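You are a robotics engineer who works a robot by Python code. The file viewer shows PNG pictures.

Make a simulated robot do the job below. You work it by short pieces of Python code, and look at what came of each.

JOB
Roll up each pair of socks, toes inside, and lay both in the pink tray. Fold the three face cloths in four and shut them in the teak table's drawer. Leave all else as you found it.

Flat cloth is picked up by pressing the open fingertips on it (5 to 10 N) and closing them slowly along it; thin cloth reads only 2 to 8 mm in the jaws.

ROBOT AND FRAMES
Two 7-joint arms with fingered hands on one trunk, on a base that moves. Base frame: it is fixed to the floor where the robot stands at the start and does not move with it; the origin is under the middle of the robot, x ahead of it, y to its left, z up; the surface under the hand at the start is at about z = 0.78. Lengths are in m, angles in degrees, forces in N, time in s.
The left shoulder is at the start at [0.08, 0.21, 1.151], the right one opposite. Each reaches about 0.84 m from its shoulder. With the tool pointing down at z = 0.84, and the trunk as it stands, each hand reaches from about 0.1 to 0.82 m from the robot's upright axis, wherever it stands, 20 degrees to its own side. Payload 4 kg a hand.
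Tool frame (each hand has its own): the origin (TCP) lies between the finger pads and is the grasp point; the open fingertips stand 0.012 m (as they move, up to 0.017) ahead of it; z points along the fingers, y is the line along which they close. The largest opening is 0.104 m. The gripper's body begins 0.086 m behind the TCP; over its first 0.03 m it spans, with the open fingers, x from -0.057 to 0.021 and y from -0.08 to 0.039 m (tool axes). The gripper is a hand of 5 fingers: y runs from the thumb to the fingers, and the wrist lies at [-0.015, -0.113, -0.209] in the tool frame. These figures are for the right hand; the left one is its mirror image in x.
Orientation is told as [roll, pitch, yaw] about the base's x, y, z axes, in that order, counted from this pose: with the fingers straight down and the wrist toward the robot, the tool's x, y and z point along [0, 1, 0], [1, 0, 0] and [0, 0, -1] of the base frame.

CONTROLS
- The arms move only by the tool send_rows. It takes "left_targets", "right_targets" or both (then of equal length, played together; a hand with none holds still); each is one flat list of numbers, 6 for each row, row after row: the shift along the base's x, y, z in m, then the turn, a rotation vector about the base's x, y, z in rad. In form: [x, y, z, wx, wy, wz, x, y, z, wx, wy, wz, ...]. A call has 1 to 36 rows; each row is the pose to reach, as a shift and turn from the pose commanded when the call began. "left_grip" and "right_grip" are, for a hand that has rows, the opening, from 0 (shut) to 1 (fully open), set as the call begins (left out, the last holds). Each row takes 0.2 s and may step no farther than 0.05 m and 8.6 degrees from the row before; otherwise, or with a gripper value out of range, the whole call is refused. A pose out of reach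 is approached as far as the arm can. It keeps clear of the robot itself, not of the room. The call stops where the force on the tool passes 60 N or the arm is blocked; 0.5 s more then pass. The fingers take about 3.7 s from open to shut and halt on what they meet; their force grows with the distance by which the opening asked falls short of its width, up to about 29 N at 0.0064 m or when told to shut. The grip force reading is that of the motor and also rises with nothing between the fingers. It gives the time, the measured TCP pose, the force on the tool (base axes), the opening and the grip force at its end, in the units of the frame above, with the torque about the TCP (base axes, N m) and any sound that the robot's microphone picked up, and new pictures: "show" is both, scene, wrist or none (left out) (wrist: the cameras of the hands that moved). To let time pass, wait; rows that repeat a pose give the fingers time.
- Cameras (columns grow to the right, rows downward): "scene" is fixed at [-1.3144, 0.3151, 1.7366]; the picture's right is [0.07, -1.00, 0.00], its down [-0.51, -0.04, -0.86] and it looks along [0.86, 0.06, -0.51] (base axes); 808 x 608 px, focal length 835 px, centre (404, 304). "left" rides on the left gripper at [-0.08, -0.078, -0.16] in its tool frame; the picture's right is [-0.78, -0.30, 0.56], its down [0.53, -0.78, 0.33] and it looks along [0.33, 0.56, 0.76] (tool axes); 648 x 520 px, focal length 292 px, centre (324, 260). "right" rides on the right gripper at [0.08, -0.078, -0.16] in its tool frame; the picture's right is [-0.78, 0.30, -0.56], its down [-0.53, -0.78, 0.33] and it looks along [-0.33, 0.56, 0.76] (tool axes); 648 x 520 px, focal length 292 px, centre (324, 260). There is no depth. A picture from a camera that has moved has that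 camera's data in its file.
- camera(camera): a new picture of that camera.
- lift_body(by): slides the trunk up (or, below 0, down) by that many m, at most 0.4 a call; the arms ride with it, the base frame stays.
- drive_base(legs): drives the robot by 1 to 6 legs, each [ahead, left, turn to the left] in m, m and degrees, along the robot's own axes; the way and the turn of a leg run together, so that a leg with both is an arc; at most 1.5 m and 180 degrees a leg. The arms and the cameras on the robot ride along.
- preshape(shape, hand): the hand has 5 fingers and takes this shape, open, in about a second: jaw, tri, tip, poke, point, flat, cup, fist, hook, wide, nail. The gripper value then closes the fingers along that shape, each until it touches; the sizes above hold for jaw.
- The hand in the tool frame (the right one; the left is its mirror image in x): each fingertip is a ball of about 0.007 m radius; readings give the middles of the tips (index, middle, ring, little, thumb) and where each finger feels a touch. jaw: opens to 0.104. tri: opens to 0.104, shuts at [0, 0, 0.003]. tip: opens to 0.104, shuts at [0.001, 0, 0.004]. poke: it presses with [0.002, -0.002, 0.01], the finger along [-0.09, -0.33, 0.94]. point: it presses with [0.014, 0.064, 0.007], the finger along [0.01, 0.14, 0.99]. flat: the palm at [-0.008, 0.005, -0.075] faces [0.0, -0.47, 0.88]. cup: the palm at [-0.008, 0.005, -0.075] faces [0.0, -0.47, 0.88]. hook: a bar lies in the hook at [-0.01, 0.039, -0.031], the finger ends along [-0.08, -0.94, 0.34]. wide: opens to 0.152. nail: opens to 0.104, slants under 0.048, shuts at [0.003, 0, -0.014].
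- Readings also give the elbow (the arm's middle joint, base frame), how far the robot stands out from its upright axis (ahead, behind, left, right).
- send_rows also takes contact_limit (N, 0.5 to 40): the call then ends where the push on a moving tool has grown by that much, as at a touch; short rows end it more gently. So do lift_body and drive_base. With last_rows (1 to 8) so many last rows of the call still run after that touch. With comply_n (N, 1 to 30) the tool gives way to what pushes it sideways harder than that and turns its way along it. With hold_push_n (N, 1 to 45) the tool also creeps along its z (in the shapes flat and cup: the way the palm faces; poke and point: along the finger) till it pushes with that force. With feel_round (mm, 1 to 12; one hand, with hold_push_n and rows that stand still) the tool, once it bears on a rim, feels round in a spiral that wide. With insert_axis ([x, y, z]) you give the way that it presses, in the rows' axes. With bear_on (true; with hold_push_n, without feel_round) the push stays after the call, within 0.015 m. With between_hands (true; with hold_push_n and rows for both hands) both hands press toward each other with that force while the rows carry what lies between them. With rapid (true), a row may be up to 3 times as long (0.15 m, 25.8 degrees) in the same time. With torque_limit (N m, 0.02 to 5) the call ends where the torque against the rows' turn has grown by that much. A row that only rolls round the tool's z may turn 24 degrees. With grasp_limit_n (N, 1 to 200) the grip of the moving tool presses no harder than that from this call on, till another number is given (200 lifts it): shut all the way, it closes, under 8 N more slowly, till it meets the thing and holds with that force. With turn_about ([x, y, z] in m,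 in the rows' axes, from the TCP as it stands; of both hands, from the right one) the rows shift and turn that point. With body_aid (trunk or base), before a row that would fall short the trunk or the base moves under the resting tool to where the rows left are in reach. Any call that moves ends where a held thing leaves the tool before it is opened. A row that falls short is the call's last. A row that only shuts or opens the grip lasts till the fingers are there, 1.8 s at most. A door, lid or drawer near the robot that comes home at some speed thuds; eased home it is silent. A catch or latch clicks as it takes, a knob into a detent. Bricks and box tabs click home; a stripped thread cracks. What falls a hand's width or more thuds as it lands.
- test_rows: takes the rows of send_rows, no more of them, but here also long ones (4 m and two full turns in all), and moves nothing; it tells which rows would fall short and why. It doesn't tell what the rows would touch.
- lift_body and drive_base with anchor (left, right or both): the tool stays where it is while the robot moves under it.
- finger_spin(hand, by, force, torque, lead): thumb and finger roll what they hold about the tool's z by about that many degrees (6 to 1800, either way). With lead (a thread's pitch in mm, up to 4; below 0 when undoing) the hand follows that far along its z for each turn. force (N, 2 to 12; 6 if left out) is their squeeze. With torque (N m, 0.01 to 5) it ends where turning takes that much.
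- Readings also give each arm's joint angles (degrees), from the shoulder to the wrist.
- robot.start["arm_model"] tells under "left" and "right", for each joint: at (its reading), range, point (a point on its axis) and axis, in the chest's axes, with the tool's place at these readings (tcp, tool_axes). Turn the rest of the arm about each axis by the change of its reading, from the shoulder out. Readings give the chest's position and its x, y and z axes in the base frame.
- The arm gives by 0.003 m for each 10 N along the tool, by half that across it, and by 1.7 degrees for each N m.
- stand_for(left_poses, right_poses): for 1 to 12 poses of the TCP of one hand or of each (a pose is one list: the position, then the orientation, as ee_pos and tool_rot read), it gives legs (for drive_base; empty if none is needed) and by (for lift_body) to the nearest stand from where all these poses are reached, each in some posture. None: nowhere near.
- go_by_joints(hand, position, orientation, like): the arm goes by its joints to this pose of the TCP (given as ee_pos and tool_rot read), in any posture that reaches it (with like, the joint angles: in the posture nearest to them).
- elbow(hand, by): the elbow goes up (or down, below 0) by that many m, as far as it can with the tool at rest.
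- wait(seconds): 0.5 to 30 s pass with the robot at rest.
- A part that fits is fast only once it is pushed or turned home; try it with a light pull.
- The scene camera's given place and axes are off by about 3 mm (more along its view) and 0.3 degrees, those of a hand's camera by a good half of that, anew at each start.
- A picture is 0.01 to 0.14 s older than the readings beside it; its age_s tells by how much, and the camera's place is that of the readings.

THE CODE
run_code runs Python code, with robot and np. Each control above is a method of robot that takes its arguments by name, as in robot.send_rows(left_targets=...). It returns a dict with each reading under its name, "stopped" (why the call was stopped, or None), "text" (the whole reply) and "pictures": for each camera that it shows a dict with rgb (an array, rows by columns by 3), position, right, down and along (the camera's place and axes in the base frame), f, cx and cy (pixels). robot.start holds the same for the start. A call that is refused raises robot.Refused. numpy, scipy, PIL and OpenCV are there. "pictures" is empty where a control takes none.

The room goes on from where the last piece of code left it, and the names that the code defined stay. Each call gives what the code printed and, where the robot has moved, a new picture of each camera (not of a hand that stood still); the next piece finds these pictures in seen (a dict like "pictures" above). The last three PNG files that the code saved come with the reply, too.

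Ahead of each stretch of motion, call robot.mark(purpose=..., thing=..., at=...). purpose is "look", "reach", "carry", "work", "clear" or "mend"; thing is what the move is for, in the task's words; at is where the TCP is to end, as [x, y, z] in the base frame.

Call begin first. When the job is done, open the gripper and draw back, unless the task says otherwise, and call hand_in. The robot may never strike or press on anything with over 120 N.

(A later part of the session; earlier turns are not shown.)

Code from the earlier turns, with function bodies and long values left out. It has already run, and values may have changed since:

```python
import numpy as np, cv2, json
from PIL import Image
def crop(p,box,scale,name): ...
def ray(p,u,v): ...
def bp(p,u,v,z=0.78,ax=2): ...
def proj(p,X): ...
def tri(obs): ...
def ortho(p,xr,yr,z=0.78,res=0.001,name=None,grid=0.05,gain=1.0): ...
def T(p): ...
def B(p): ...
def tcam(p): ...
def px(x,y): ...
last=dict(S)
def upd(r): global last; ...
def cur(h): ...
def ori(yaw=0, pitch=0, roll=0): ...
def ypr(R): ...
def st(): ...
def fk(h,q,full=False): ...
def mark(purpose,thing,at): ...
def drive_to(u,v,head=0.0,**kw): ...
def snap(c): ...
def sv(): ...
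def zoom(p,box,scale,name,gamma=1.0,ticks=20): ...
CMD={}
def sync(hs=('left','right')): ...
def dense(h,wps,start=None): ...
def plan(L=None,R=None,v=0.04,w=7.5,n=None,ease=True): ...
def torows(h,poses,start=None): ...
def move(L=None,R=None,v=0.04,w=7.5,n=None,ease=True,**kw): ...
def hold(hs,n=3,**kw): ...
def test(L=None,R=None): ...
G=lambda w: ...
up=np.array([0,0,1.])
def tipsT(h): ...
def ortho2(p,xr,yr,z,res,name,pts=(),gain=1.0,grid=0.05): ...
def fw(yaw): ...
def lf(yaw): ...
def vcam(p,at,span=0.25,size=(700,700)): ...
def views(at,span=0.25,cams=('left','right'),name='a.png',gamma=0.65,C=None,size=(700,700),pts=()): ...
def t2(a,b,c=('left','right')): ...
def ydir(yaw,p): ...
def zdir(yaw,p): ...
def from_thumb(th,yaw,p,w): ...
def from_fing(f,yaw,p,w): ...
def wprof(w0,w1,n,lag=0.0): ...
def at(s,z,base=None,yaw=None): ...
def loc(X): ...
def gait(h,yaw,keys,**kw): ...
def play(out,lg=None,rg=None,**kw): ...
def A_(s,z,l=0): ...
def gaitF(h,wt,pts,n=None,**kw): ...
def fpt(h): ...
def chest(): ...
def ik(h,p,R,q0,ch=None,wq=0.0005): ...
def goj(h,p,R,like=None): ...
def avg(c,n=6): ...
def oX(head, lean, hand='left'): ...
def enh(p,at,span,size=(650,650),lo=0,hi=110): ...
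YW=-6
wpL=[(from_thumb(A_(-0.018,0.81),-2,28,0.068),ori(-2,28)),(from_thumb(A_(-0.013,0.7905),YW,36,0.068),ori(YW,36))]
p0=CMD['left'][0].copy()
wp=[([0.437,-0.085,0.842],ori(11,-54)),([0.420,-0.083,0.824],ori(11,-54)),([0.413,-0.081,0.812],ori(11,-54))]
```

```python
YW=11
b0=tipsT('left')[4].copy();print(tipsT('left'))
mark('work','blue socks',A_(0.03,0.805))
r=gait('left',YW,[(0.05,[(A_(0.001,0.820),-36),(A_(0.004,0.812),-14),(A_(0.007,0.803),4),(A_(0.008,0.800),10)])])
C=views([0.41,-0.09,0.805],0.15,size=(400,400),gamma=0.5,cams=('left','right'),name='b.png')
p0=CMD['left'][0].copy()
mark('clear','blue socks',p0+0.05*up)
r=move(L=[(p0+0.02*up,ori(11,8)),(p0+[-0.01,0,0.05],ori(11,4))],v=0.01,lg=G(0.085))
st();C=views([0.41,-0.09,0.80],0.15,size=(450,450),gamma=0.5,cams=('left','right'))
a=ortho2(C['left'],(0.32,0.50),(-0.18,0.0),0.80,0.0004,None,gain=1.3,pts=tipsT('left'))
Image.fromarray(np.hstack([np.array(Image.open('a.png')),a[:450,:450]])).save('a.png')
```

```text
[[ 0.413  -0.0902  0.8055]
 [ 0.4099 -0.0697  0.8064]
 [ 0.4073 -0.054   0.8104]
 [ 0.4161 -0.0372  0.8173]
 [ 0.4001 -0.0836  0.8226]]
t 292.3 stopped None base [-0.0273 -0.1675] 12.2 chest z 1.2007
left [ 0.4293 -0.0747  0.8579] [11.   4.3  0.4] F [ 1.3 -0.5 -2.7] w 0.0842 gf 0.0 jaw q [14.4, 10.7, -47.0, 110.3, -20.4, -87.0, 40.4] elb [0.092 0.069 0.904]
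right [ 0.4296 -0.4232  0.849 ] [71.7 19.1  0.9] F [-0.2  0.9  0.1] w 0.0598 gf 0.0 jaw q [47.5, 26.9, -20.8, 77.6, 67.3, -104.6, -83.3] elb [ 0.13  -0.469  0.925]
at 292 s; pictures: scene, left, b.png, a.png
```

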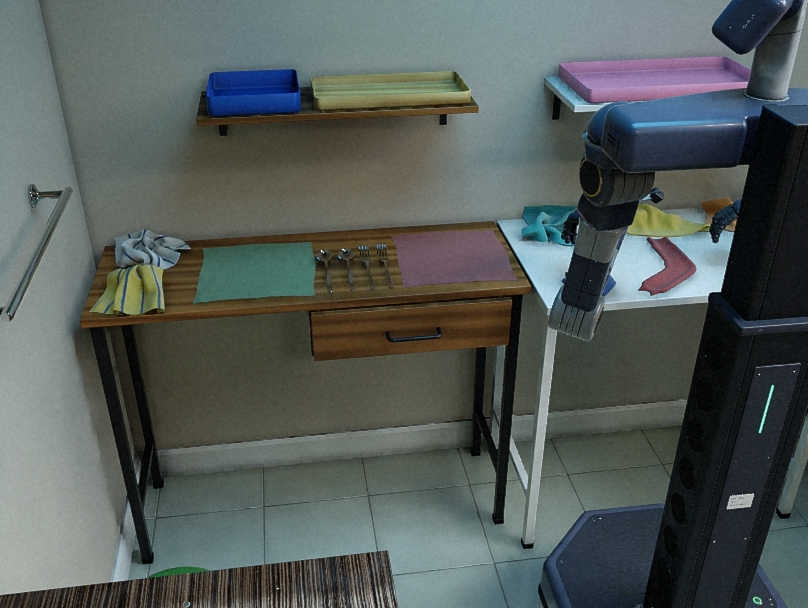

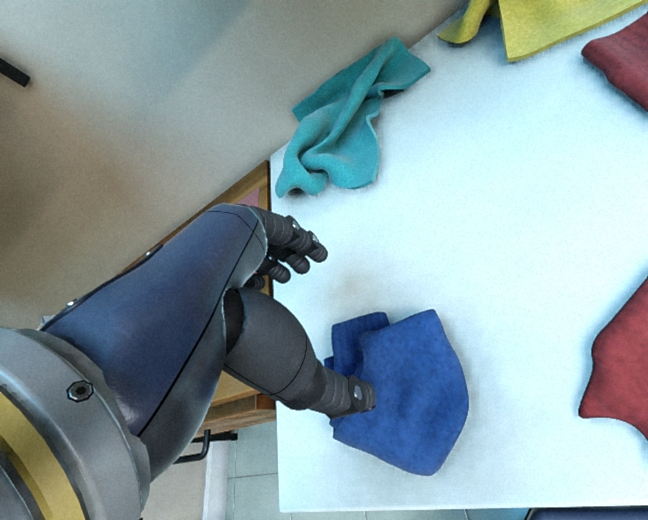

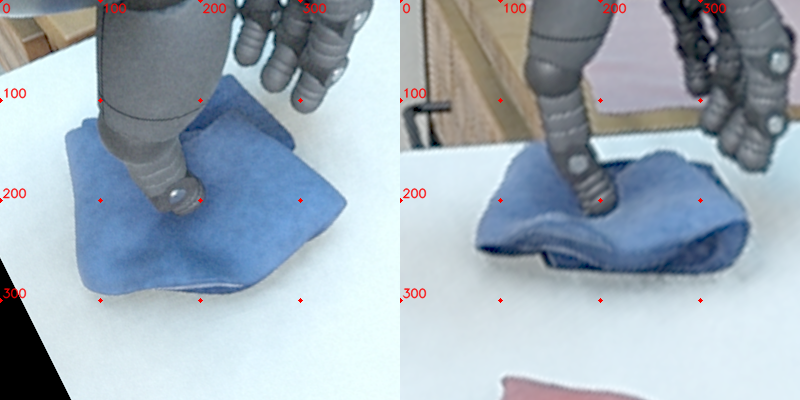

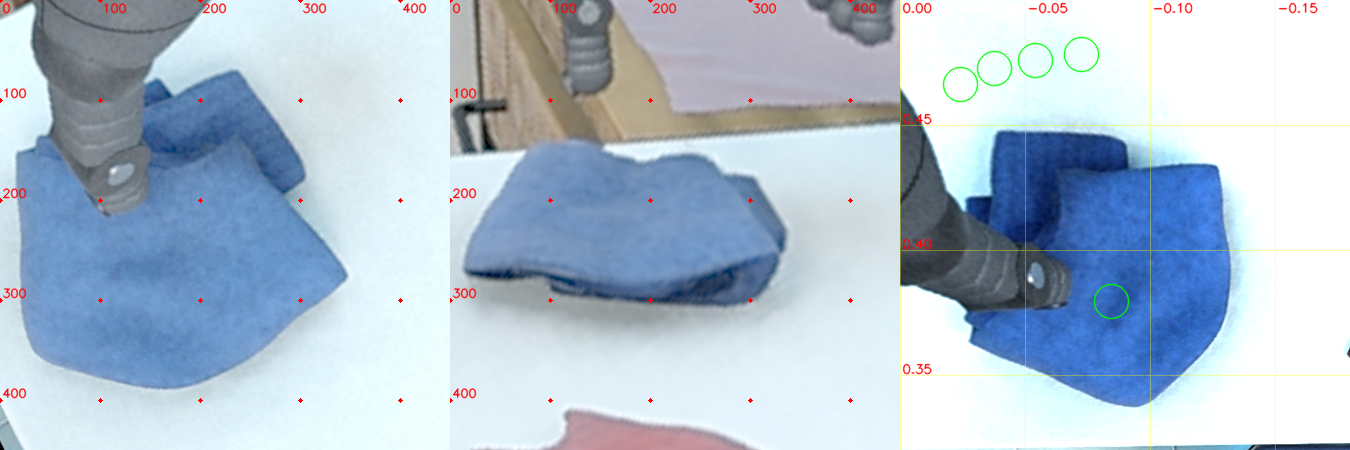

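```python
YW=0
b0=np.array([0.405,-0.101,0])
mark('mend','blue socks',A_(0.01,0.80))
r=move(L=[(from_thumb(A_(-0.003,0.828),4,-6,0.045),ori(4,-6)),(from_thumb(A_(0,0.805),0,-12,0.04),ori(0,-12))],v=0.012,lg=G(0.04))
r=gait('left',YW,[(0.0,[(A_(0.0,0.8015),-14),(A_(0.001,0.8015),-20),(A_(0.003,0.803),-33)])],grasp_limit_n=12)
def firm(h,lim=5,n=6):
    for i in range(n):
        if last[h+'_grasp_force']>=lim: break
        upd(robot.wait(seconds=0.5))
    print(h,'grip',last[h+'_grasp_force'],last[h+'_width'],last[h+'_fingertips'])
firm('left')
p0=CMD['left'][0].copy()
r=move(L=[(p0+[0,0,0.02],ori(0,-28)),(p0+[-0.005,0,0.06],ori(-5,-8))],v=0.012)
st();C=views([0.41,-0.09,0.82],0.19,size=(500,500),gamma=0.5)
```

```text
left grip 12.1 0.0 [[-0.0051, 0.0042, 0.0043], [0.0108, 0.0029, 0.006], [0.0282, -0.0002, 0.002], [0.0421, 0.0016, -0.0111], [-0.0006, -0.011, 0.0039]]
t 299.6 stopped None base [-0.0273 -0.1674] 12.2 chest z 1.2009
left [ 0.411  -0.1008  0.8621] [-5.  -8.1  0.3] F [ 1.5 -0.7 -1.4] w 0.0 gf 11.9 jaw q [15.9, 20.8, -48.3, 108.0, 1.6, -96.3, 29.3] elb [0.14  0.084 0.916]
right [ 0.43   -0.4232  0.8489] [71.7 19.1  0.9] F [-0.3  0.8  1.1] w 0.0598 gf 0.1 jaw q [47.5, 26.9, -20.8, 77.6, 67.3, -104.5, -83.3] elb [ 0.13  -0.469  0.925]
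at 300 s; pictures: scene, left, a.png
```

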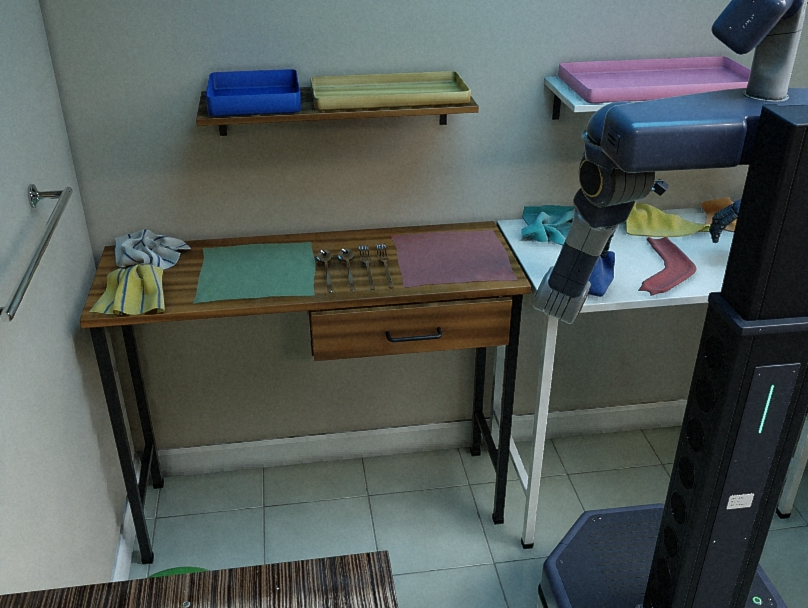

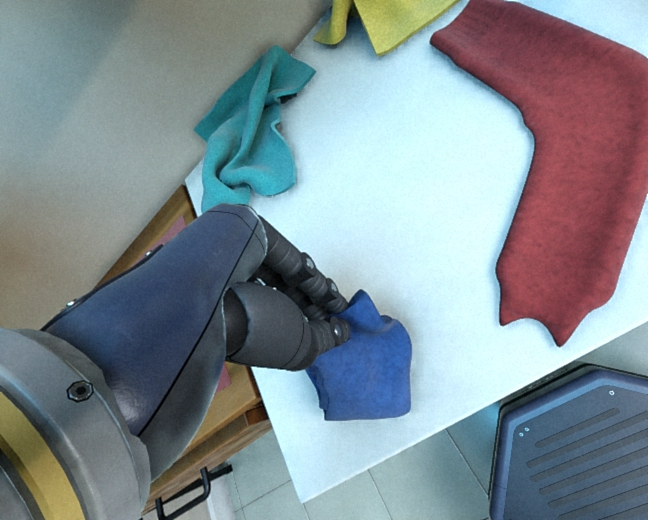

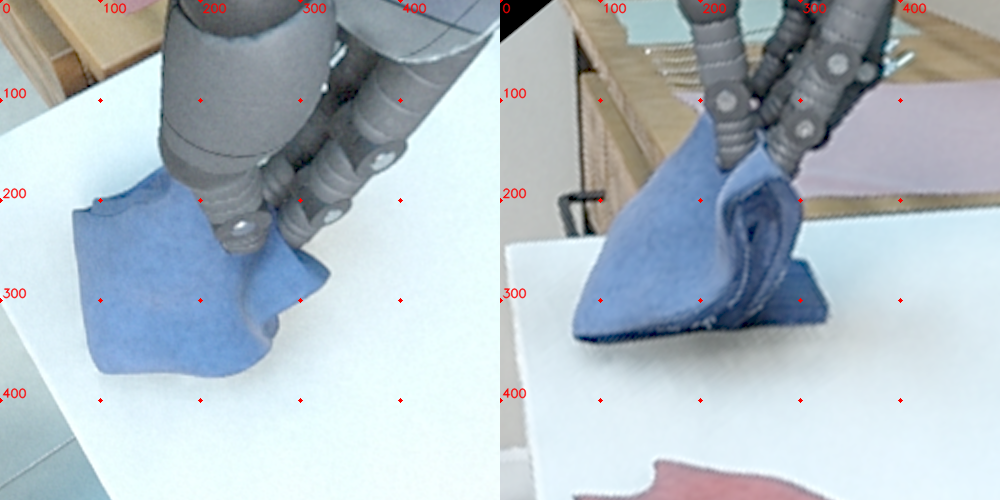

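```python
st()
import inspect
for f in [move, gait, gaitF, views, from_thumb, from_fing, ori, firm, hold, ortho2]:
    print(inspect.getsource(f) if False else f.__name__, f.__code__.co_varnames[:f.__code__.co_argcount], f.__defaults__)
for c in ['scene','left','right']:
    snap(c)
views(np.array([0.41,-0.08,0.81]),0.3,['left','right'],'a.png')
```

```text
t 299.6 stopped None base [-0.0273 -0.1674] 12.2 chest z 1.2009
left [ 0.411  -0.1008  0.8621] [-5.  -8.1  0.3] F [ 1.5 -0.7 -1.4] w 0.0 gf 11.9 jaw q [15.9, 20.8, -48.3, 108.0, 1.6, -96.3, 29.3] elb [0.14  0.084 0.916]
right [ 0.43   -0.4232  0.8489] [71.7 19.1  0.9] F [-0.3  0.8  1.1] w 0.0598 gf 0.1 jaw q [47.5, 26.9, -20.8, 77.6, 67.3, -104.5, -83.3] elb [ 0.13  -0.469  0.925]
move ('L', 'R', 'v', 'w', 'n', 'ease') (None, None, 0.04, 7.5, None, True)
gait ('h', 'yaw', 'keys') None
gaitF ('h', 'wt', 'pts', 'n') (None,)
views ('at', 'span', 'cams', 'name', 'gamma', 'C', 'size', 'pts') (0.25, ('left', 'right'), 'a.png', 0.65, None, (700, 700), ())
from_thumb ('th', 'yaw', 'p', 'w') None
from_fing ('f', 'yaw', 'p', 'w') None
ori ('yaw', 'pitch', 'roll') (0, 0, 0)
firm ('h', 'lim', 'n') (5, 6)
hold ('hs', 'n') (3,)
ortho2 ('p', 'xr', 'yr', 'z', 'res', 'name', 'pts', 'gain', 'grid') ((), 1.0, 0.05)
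at 300 s; pictures: a.png
```

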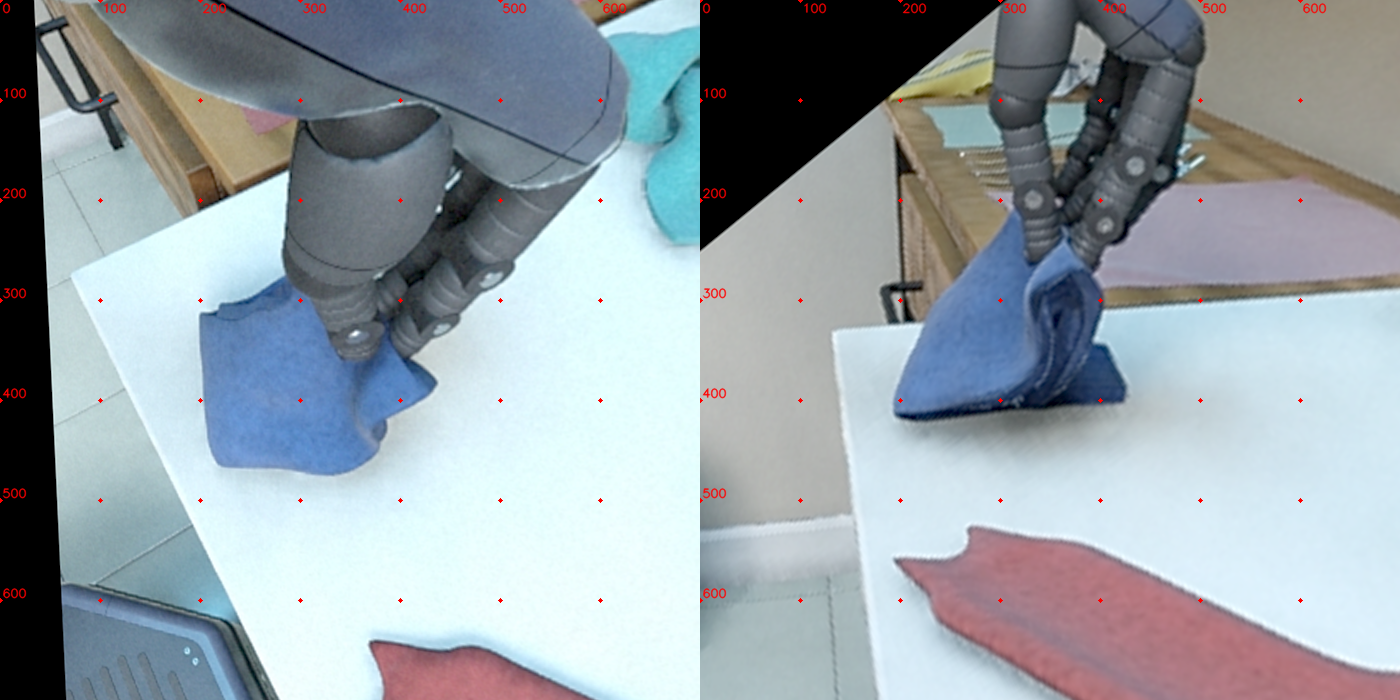

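```python
from PIL import Image
ps={c:snap(c) for c in ['scene','left','right']}
print({c:(type(p), list(p.keys()) if isinstance(p,dict) else None) for c,p in ps.items()})
for c,p in ps.items():
    Image.fromarray(np.asarray(p['rgb']).astype(np.uint8)).save(f'{c}.png')
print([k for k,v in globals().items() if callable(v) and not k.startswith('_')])
```

```text
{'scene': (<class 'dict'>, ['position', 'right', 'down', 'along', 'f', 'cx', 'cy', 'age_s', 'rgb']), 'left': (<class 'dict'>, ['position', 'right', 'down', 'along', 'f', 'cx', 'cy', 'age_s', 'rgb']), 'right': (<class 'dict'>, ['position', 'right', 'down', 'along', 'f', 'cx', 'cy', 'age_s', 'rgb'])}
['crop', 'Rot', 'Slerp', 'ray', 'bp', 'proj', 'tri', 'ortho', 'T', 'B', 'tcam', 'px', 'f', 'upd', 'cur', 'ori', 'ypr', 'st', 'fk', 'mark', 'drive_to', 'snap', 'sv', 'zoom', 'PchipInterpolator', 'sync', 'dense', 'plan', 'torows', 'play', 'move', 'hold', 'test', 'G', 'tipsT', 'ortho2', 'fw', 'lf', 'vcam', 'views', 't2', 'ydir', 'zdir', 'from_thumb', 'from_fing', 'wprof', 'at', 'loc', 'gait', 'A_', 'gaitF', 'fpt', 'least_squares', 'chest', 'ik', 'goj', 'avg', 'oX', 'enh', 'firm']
at 300 s; pictures: scene.png, left.png, right.png
```

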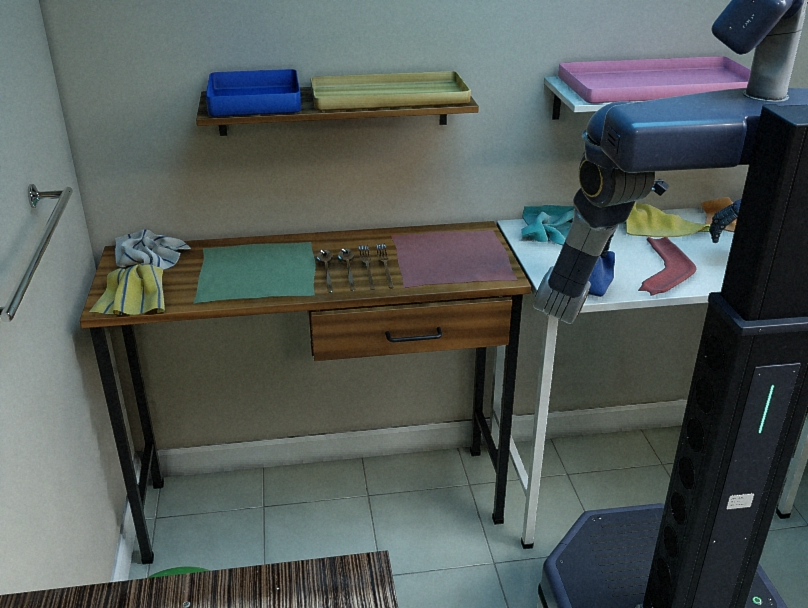

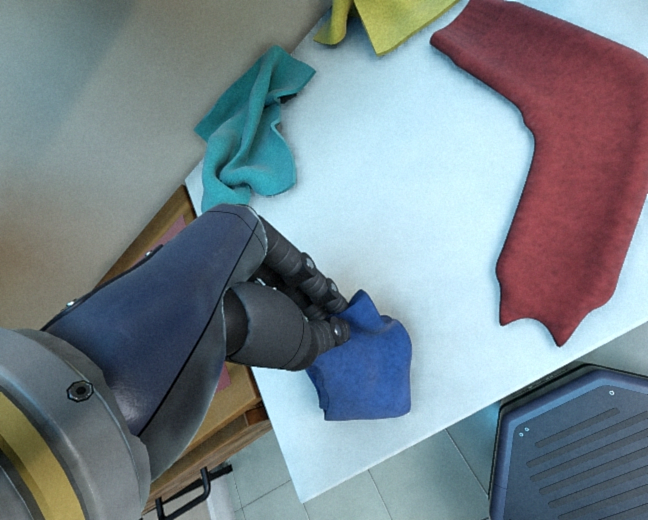

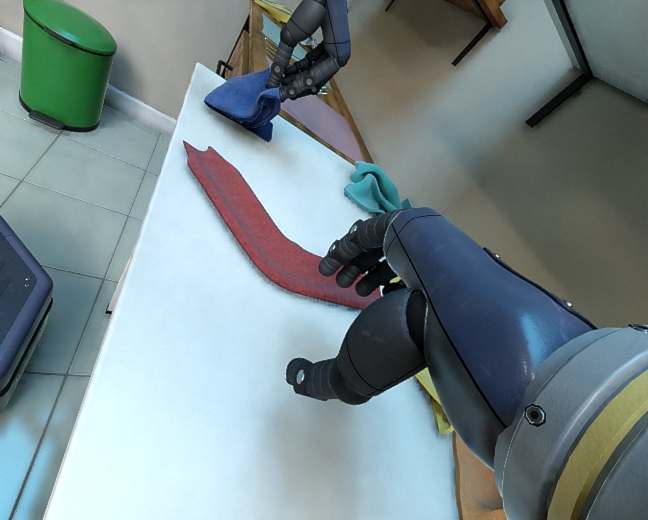

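```python
sync()
mark('mend','blue socks',(0.485,-0.075,1.0))
print(test(L=[(np.array([0.40,-0.09,0.94]),ori(-15,0)),(np.array([0.43,-0.08,1.0]),ori(-25,5)),(np.array([0.485,-0.075,1.0]),ori(-25,5))]))
r=move(L=[(np.array([0.40,-0.09,0.94]),ori(-15,0)),(np.array([0.43,-0.08,0.995]),ori(-25,5)),(np.array([0.485,-0.075,1.0]),ori(-25,5))],v=0.025)
st()
for c in ['scene','left','right']: snap(c)
views(np.array([0.48,-0.075,0.89]),0.35,['left','right'],'a.png')
```

```text
every row is in reach
left fingertips at the last pose, as now bent (base frame): [[0.493, 0.025, 0.995], [0.495, 0.041, 0.995], [0.496, 0.059, 0.998], [0.5, 0.072, 1.012], [0.48, 0.033, 0.995]]
None
t 302.5 stopped None base [-0.0273 -0.1674] 12.2 chest z 1.2009
left [ 0.4854 -0.0743  0.9998] [-25.    5.2  -0.2] F [-0.8 -1.  -0.9] w 0.0 gf 12.2 jaw q [19.8, 41.3, -35.9, 108.4, 27.8, -96.2, 7.8] elb [0.226 0.118 0.965]
right [ 0.4296 -0.423   0.8491] [71.7 19.1  0.9] F [-0.3  0.8  1.2] w 0.0598 gf 0.0 jaw q [47.6, 26.8, -20.8, 77.7, 67.3, -104.6, -83.3] elb [ 0.13  -0.469  0.925]
at 305 s; pictures: scene, left, a.png
```

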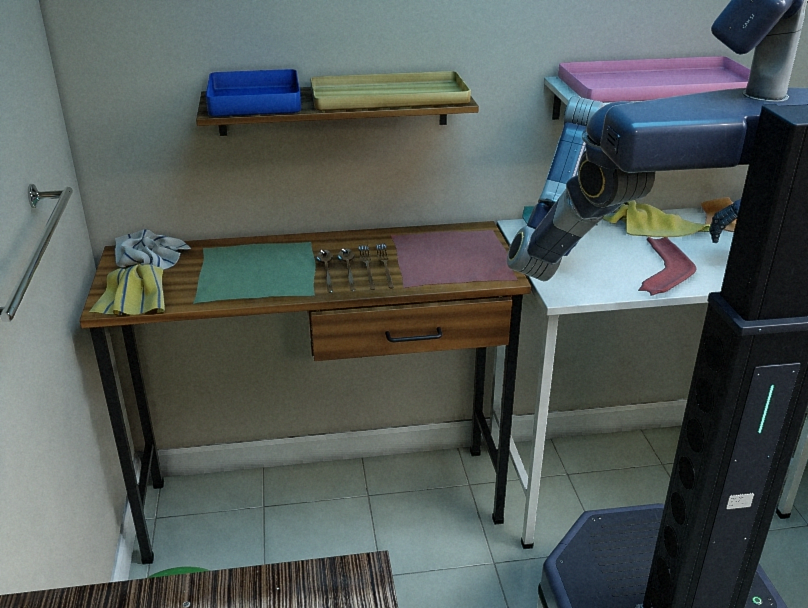

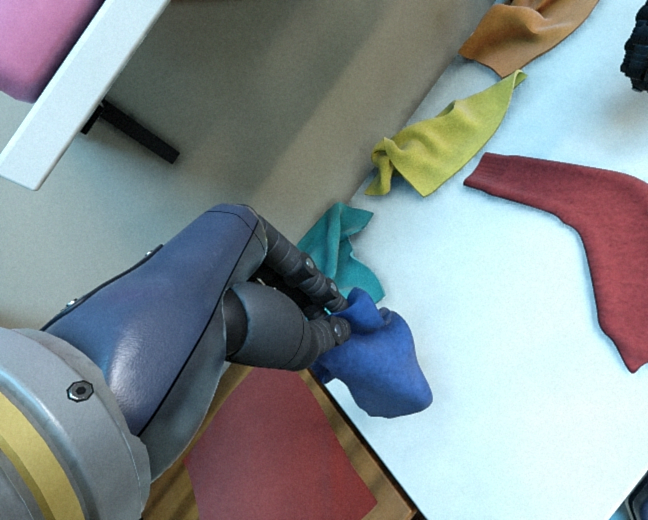

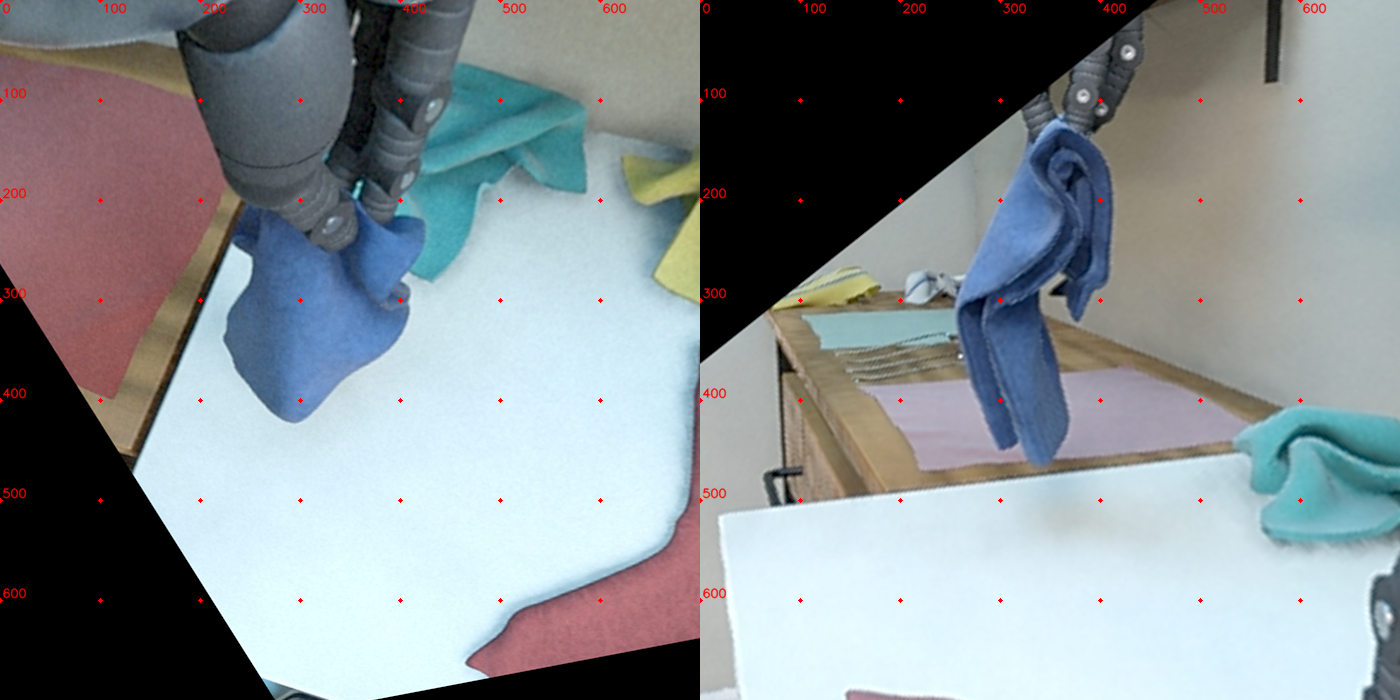

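```python
st()
avg('right',6); avg('left',6)
views(np.array([0.478,-0.06,0.915]),0.22,['left','right'],'a.png',size=(800,800))
```

```text
t 302.5 stopped None base [-0.0273 -0.1674] 12.2 chest z 1.2009
left [ 0.4854 -0.0743  0.9998] [-25.    5.2  -0.2] F [-0.8 -1.  -0.9] w 0.0 gf 12.2 jaw q [19.8, 41.3, -35.9, 108.4, 27.8, -96.2, 7.8] elb [0.226 0.118 0.965]
right [ 0.4296 -0.423   0.8491] [71.7 19.1  0.9] F [-0.3  0.8  1.2] w 0.0598 gf 0.0 jaw q [47.6, 26.8, -20.8, 77.7, 67.3, -104.6, -83.3] elb [ 0.13  -0.469  0.925]
at 305 s; pictures: a.png
```

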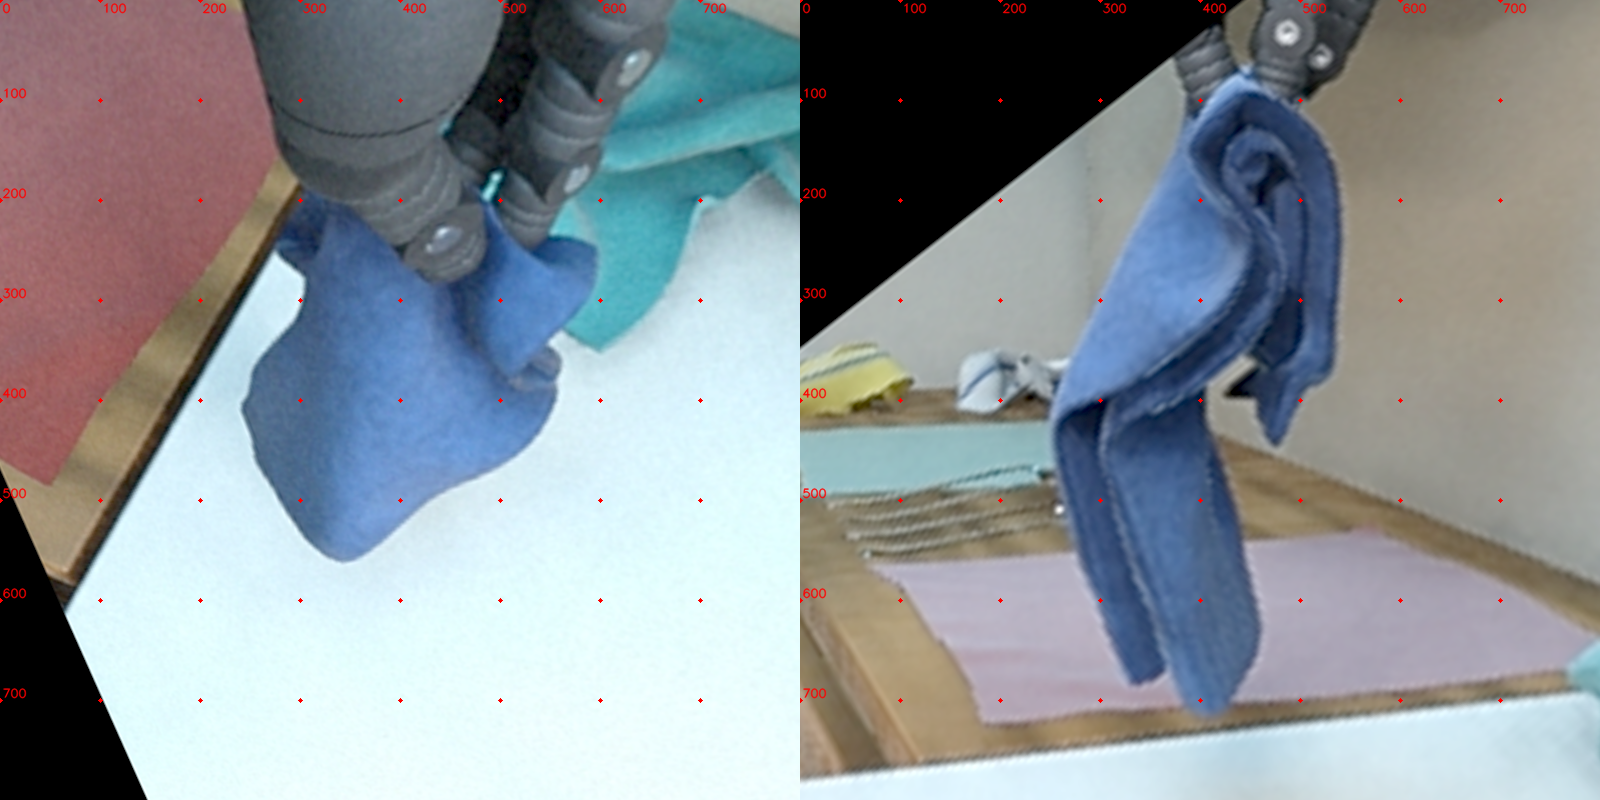

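```python
sync()
P=[(np.array([0.38,-0.085,1.0]),ori(-10,0)),(np.array([0.285,-0.095,0.965]),ori(5,-5)),(np.array([0.295,-0.10,0.915]),ori(8,-5)),
   (np.array([0.40,-0.10,0.905]),ori(8,15)),(np.array([0.495,-0.10,0.895]),ori(8,45))]
print(test(L=P))
mark('mend','blue socks',(0.495,-0.10,0.895))
r=move(L=P,v=0.028)
st()
for c in ['scene','left','right']: snap(c)
views(np.array([0.46,-0.09,0.83]),0.35,['left','right'],'a.png')
```

```text
every row is in reach
left fingertips at the last pose, as now bent (base frame): [[0.513, 0.006, 0.895], [0.506, 0.02, 0.893], [0.495, 0.035, 0.894], [0.483, 0.045, 0.905], [0.5, 0.007, 0.885]]
None
t 309.5 stopped None base [-0.0273 -0.1674] 12.2 chest z 1.2008
left [ 0.4948 -0.1     0.8945] [ 7.7 44.8  0.3] F [-1.5 -0.7 -0.4] w 0.0 gf 11.7 jaw q [16.7, 69.5, -128.1, 100.0, -15.3, -100.3, 123.0] elb [0.323 0.141 1.108]
right [ 0.4298 -0.4232  0.8491] [71.7 19.1  0.9] F [-0.1  0.9  0.9] w 0.0598 gf 0.0 jaw q [47.6, 26.8, -20.8, 77.7, 67.3, -104.6, -83.3] elb [ 0.13  -0.469  0.925]
at 310 s; pictures: scene, left, a.png
```

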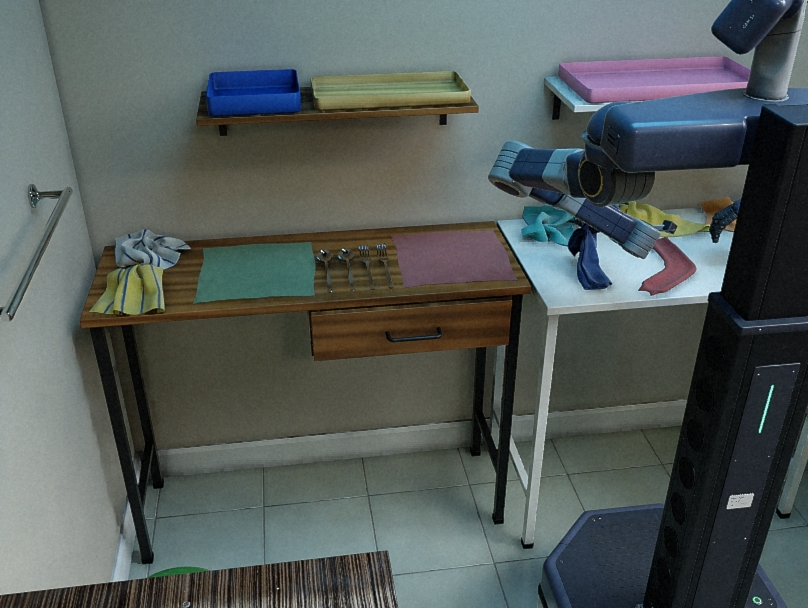

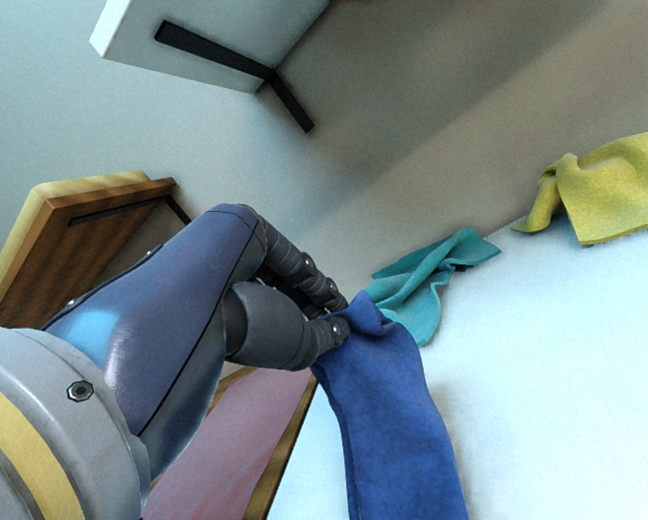

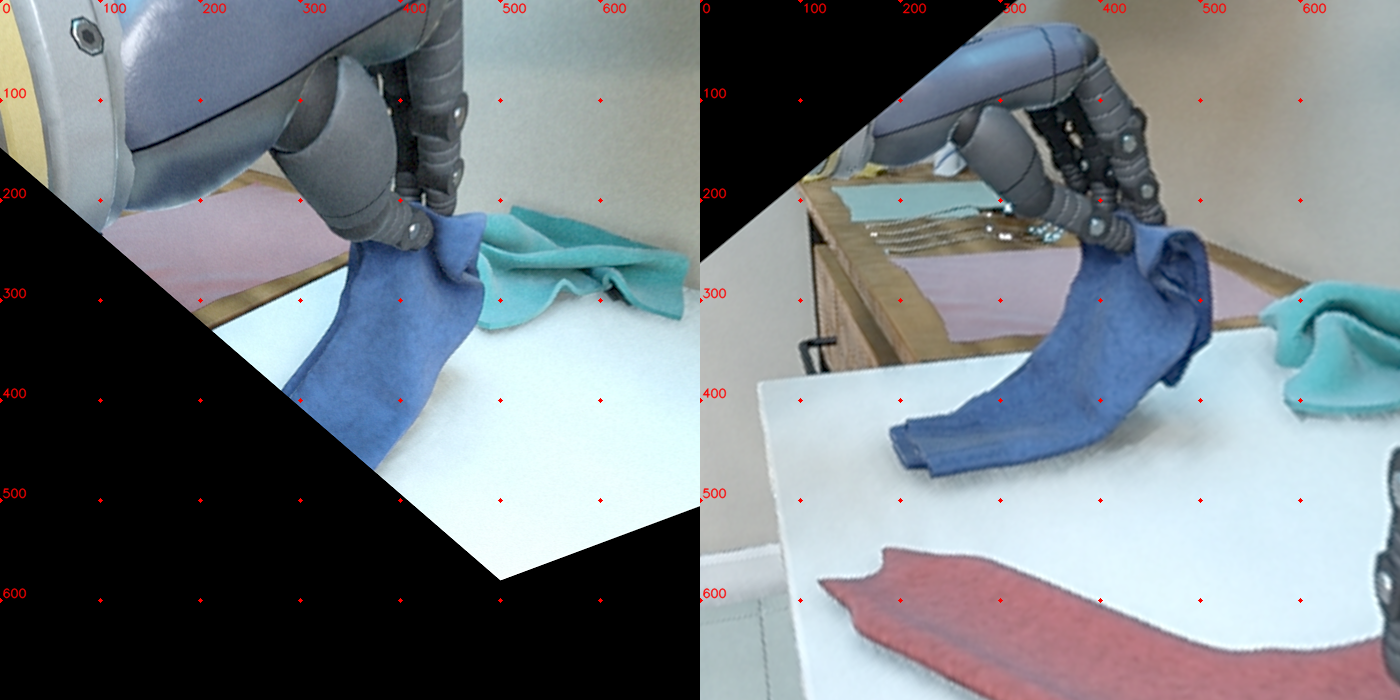

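```python
sync()
P=[(np.array([0.50,-0.10,0.86]),ori(6,38)),(np.array([0.497,-0.10,0.825]),ori(4,25))]
print(test(L=P))
mark('mend','blue socks',(0.497,-0.10,0.825))
r=move(L=P,v=0.018)
st()
for c in ['scene','left','right']: snap(c)
views(np.array([0.48,-0.09,0.80]),0.25,['left','right'],'a.png')
```

```text
every row is in reach
left fingertips at the last pose, as now bent (base frame): [[0.514, 0.006, 0.823], [0.509, 0.021, 0.821], [0.499, 0.036, 0.824], [0.492, 0.048, 0.837], [0.499, 0.008, 0.817]]
None
t 311.4 stopped None base [-0.0273 -0.1674] 12.2 chest z 1.2006
left [ 0.4966 -0.1009  0.8252] [ 3.9 24.9 -0. ] F [ 0.1 -0.6  0.5] w 0.0 gf 11.8 jaw q [21.5, 70.7, -125.7, 96.8, -1.4, -78.4, 118.7] elb [0.316 0.165 1.113]
right [ 0.4298 -0.4232  0.8491] [71.7 19.1  0.9] F [0.4 0.8 1.2] w 0.0598 gf 0.0 jaw q [47.6, 26.8, -20.8, 77.7, 67.3, -104.6, -83.3] elb [ 0.13  -0.469  0.925]
at 311 s; pictures: scene, left, a.png
```

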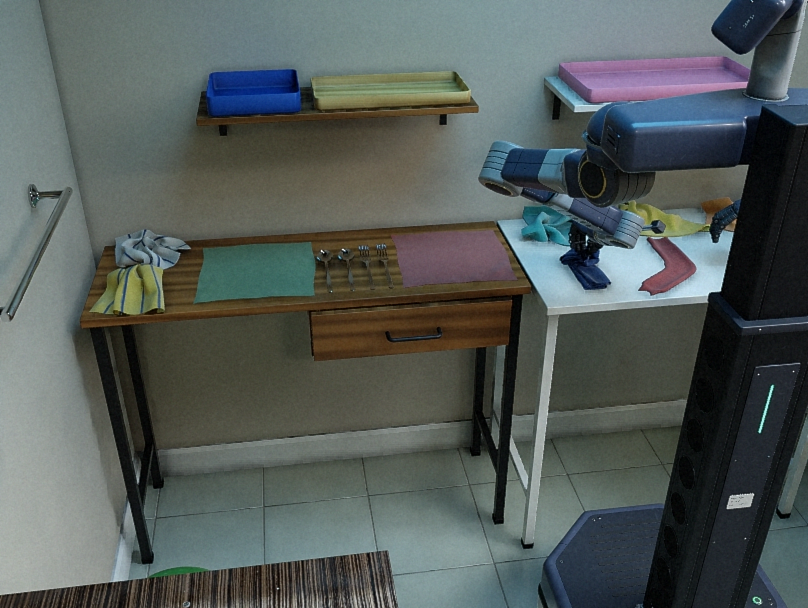

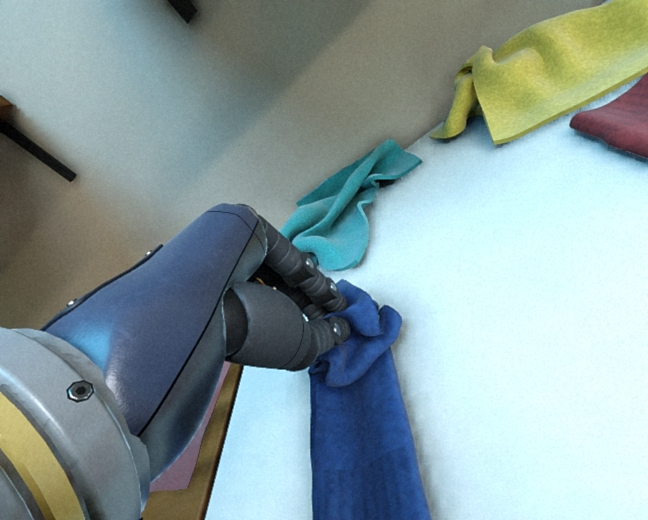

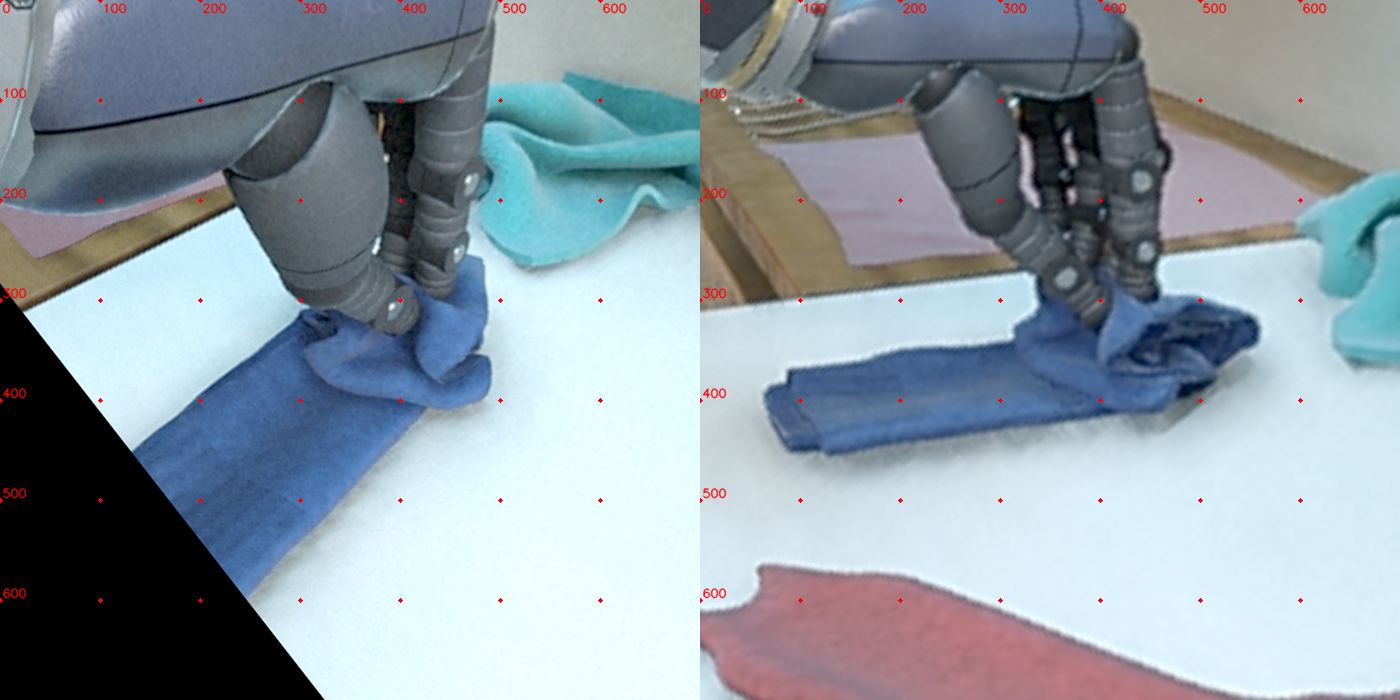

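```python
avg('right',8); avg('left',8)
views(np.array([0.515,-0.095,0.80]),0.14,['left','right'],'a.png',size=(800,800),gamma=0.5)
```

```text
at 311 s; pictures: a.png
```

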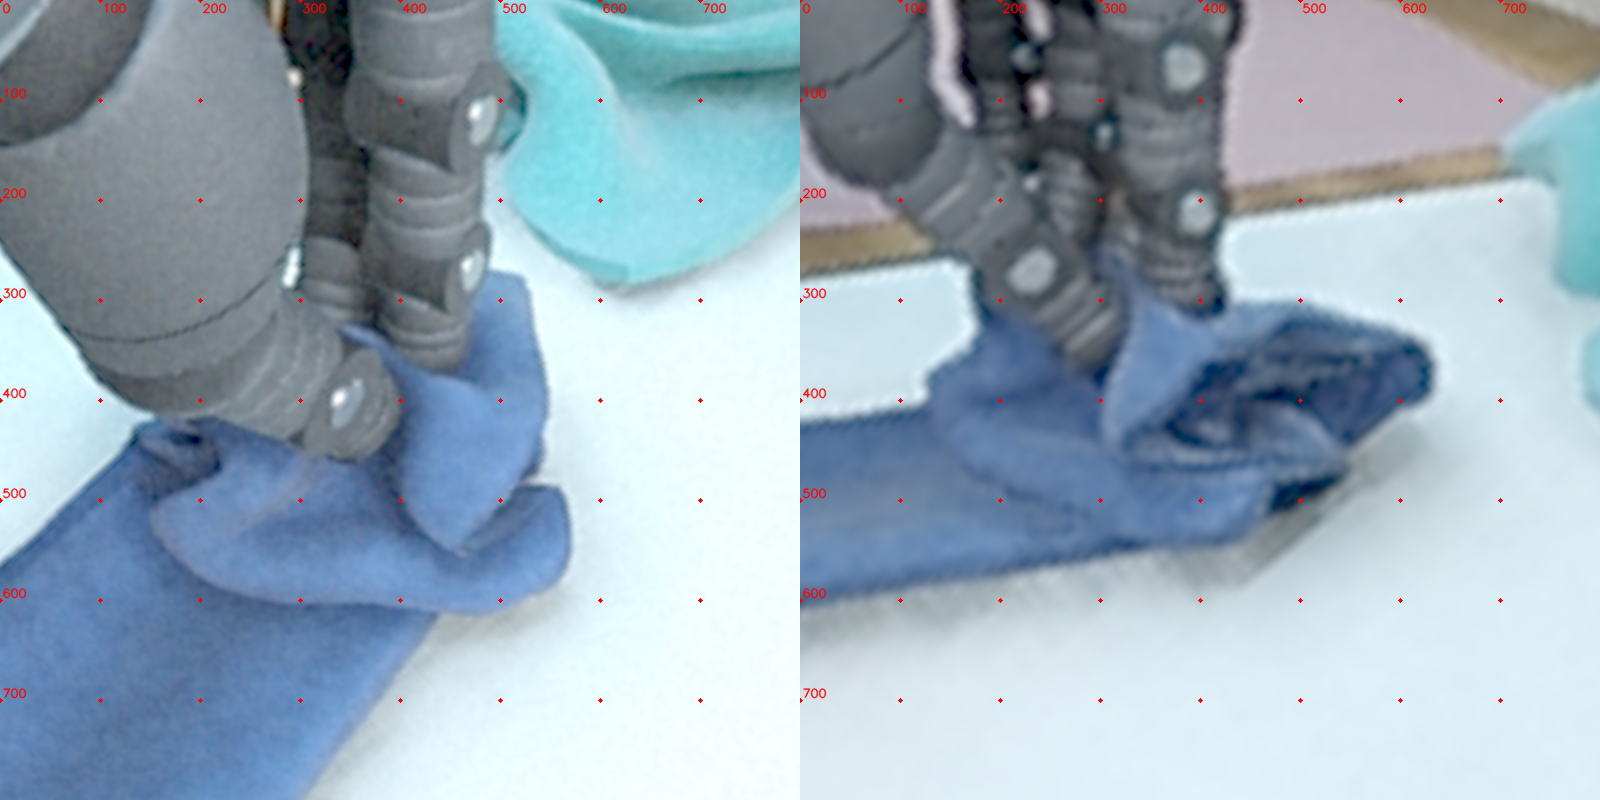

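```python
sync()
mark('reach','blue socks',(0.545,-0.098,0.845))
P1=[(np.array([0.499,-0.10,0.828]),ori(4,20)),(np.array([0.505,-0.10,0.85]),ori(4,10))]
r=move(L=P1,n=6,lg=G(0.045))
P=[(np.array([0.545,-0.098,0.848]),ori(4,-20))]
print(test(L=P+[(np.array([0.555,-0.098,0.797]),ori(4,-30))]))
r=move(L=P,v=0.025)
st()
avg('right',5); avg('left',5)
views(np.array([0.52,-0.095,0.80]),0.2,['left','right'],'a.png',size=(800,800),gamma=0.55)
```

```text
every row is in reach
left fingertips at the last pose, as now bent (base frame): [[0.587, 0.025, 0.779], [0.582, 0.041, 0.779], [0.58, 0.058, 0.782], [0.583, 0.075, 0.792], [0.536, 0.016, 0.81]]
None
t 314.5 stopped None base [-0.0273 -0.1674] 12.2 chest z 1.2024
left [ 0.5457 -0.0971  0.8476] [  4.4 -20.1   0.1] F [ 0.1 -1.1 -1.2] w 0.0449 gf 0.0 jaw q [16.5, 82.4, -104.2, 65.0, 73.6, -64.5, 59.3] elb [0.335 0.148 1.167]
right [ 0.4299 -0.4232  0.8492] [71.7 19.1  0.9] F [0.6 0.8 0.9] w 0.0598 gf 0.0 jaw q [47.6, 26.7, -20.8, 77.7, 67.3, -104.5, -83.5] elb [ 0.13  -0.468  0.926]
at 315 s; pictures: scene, left, a.png
```

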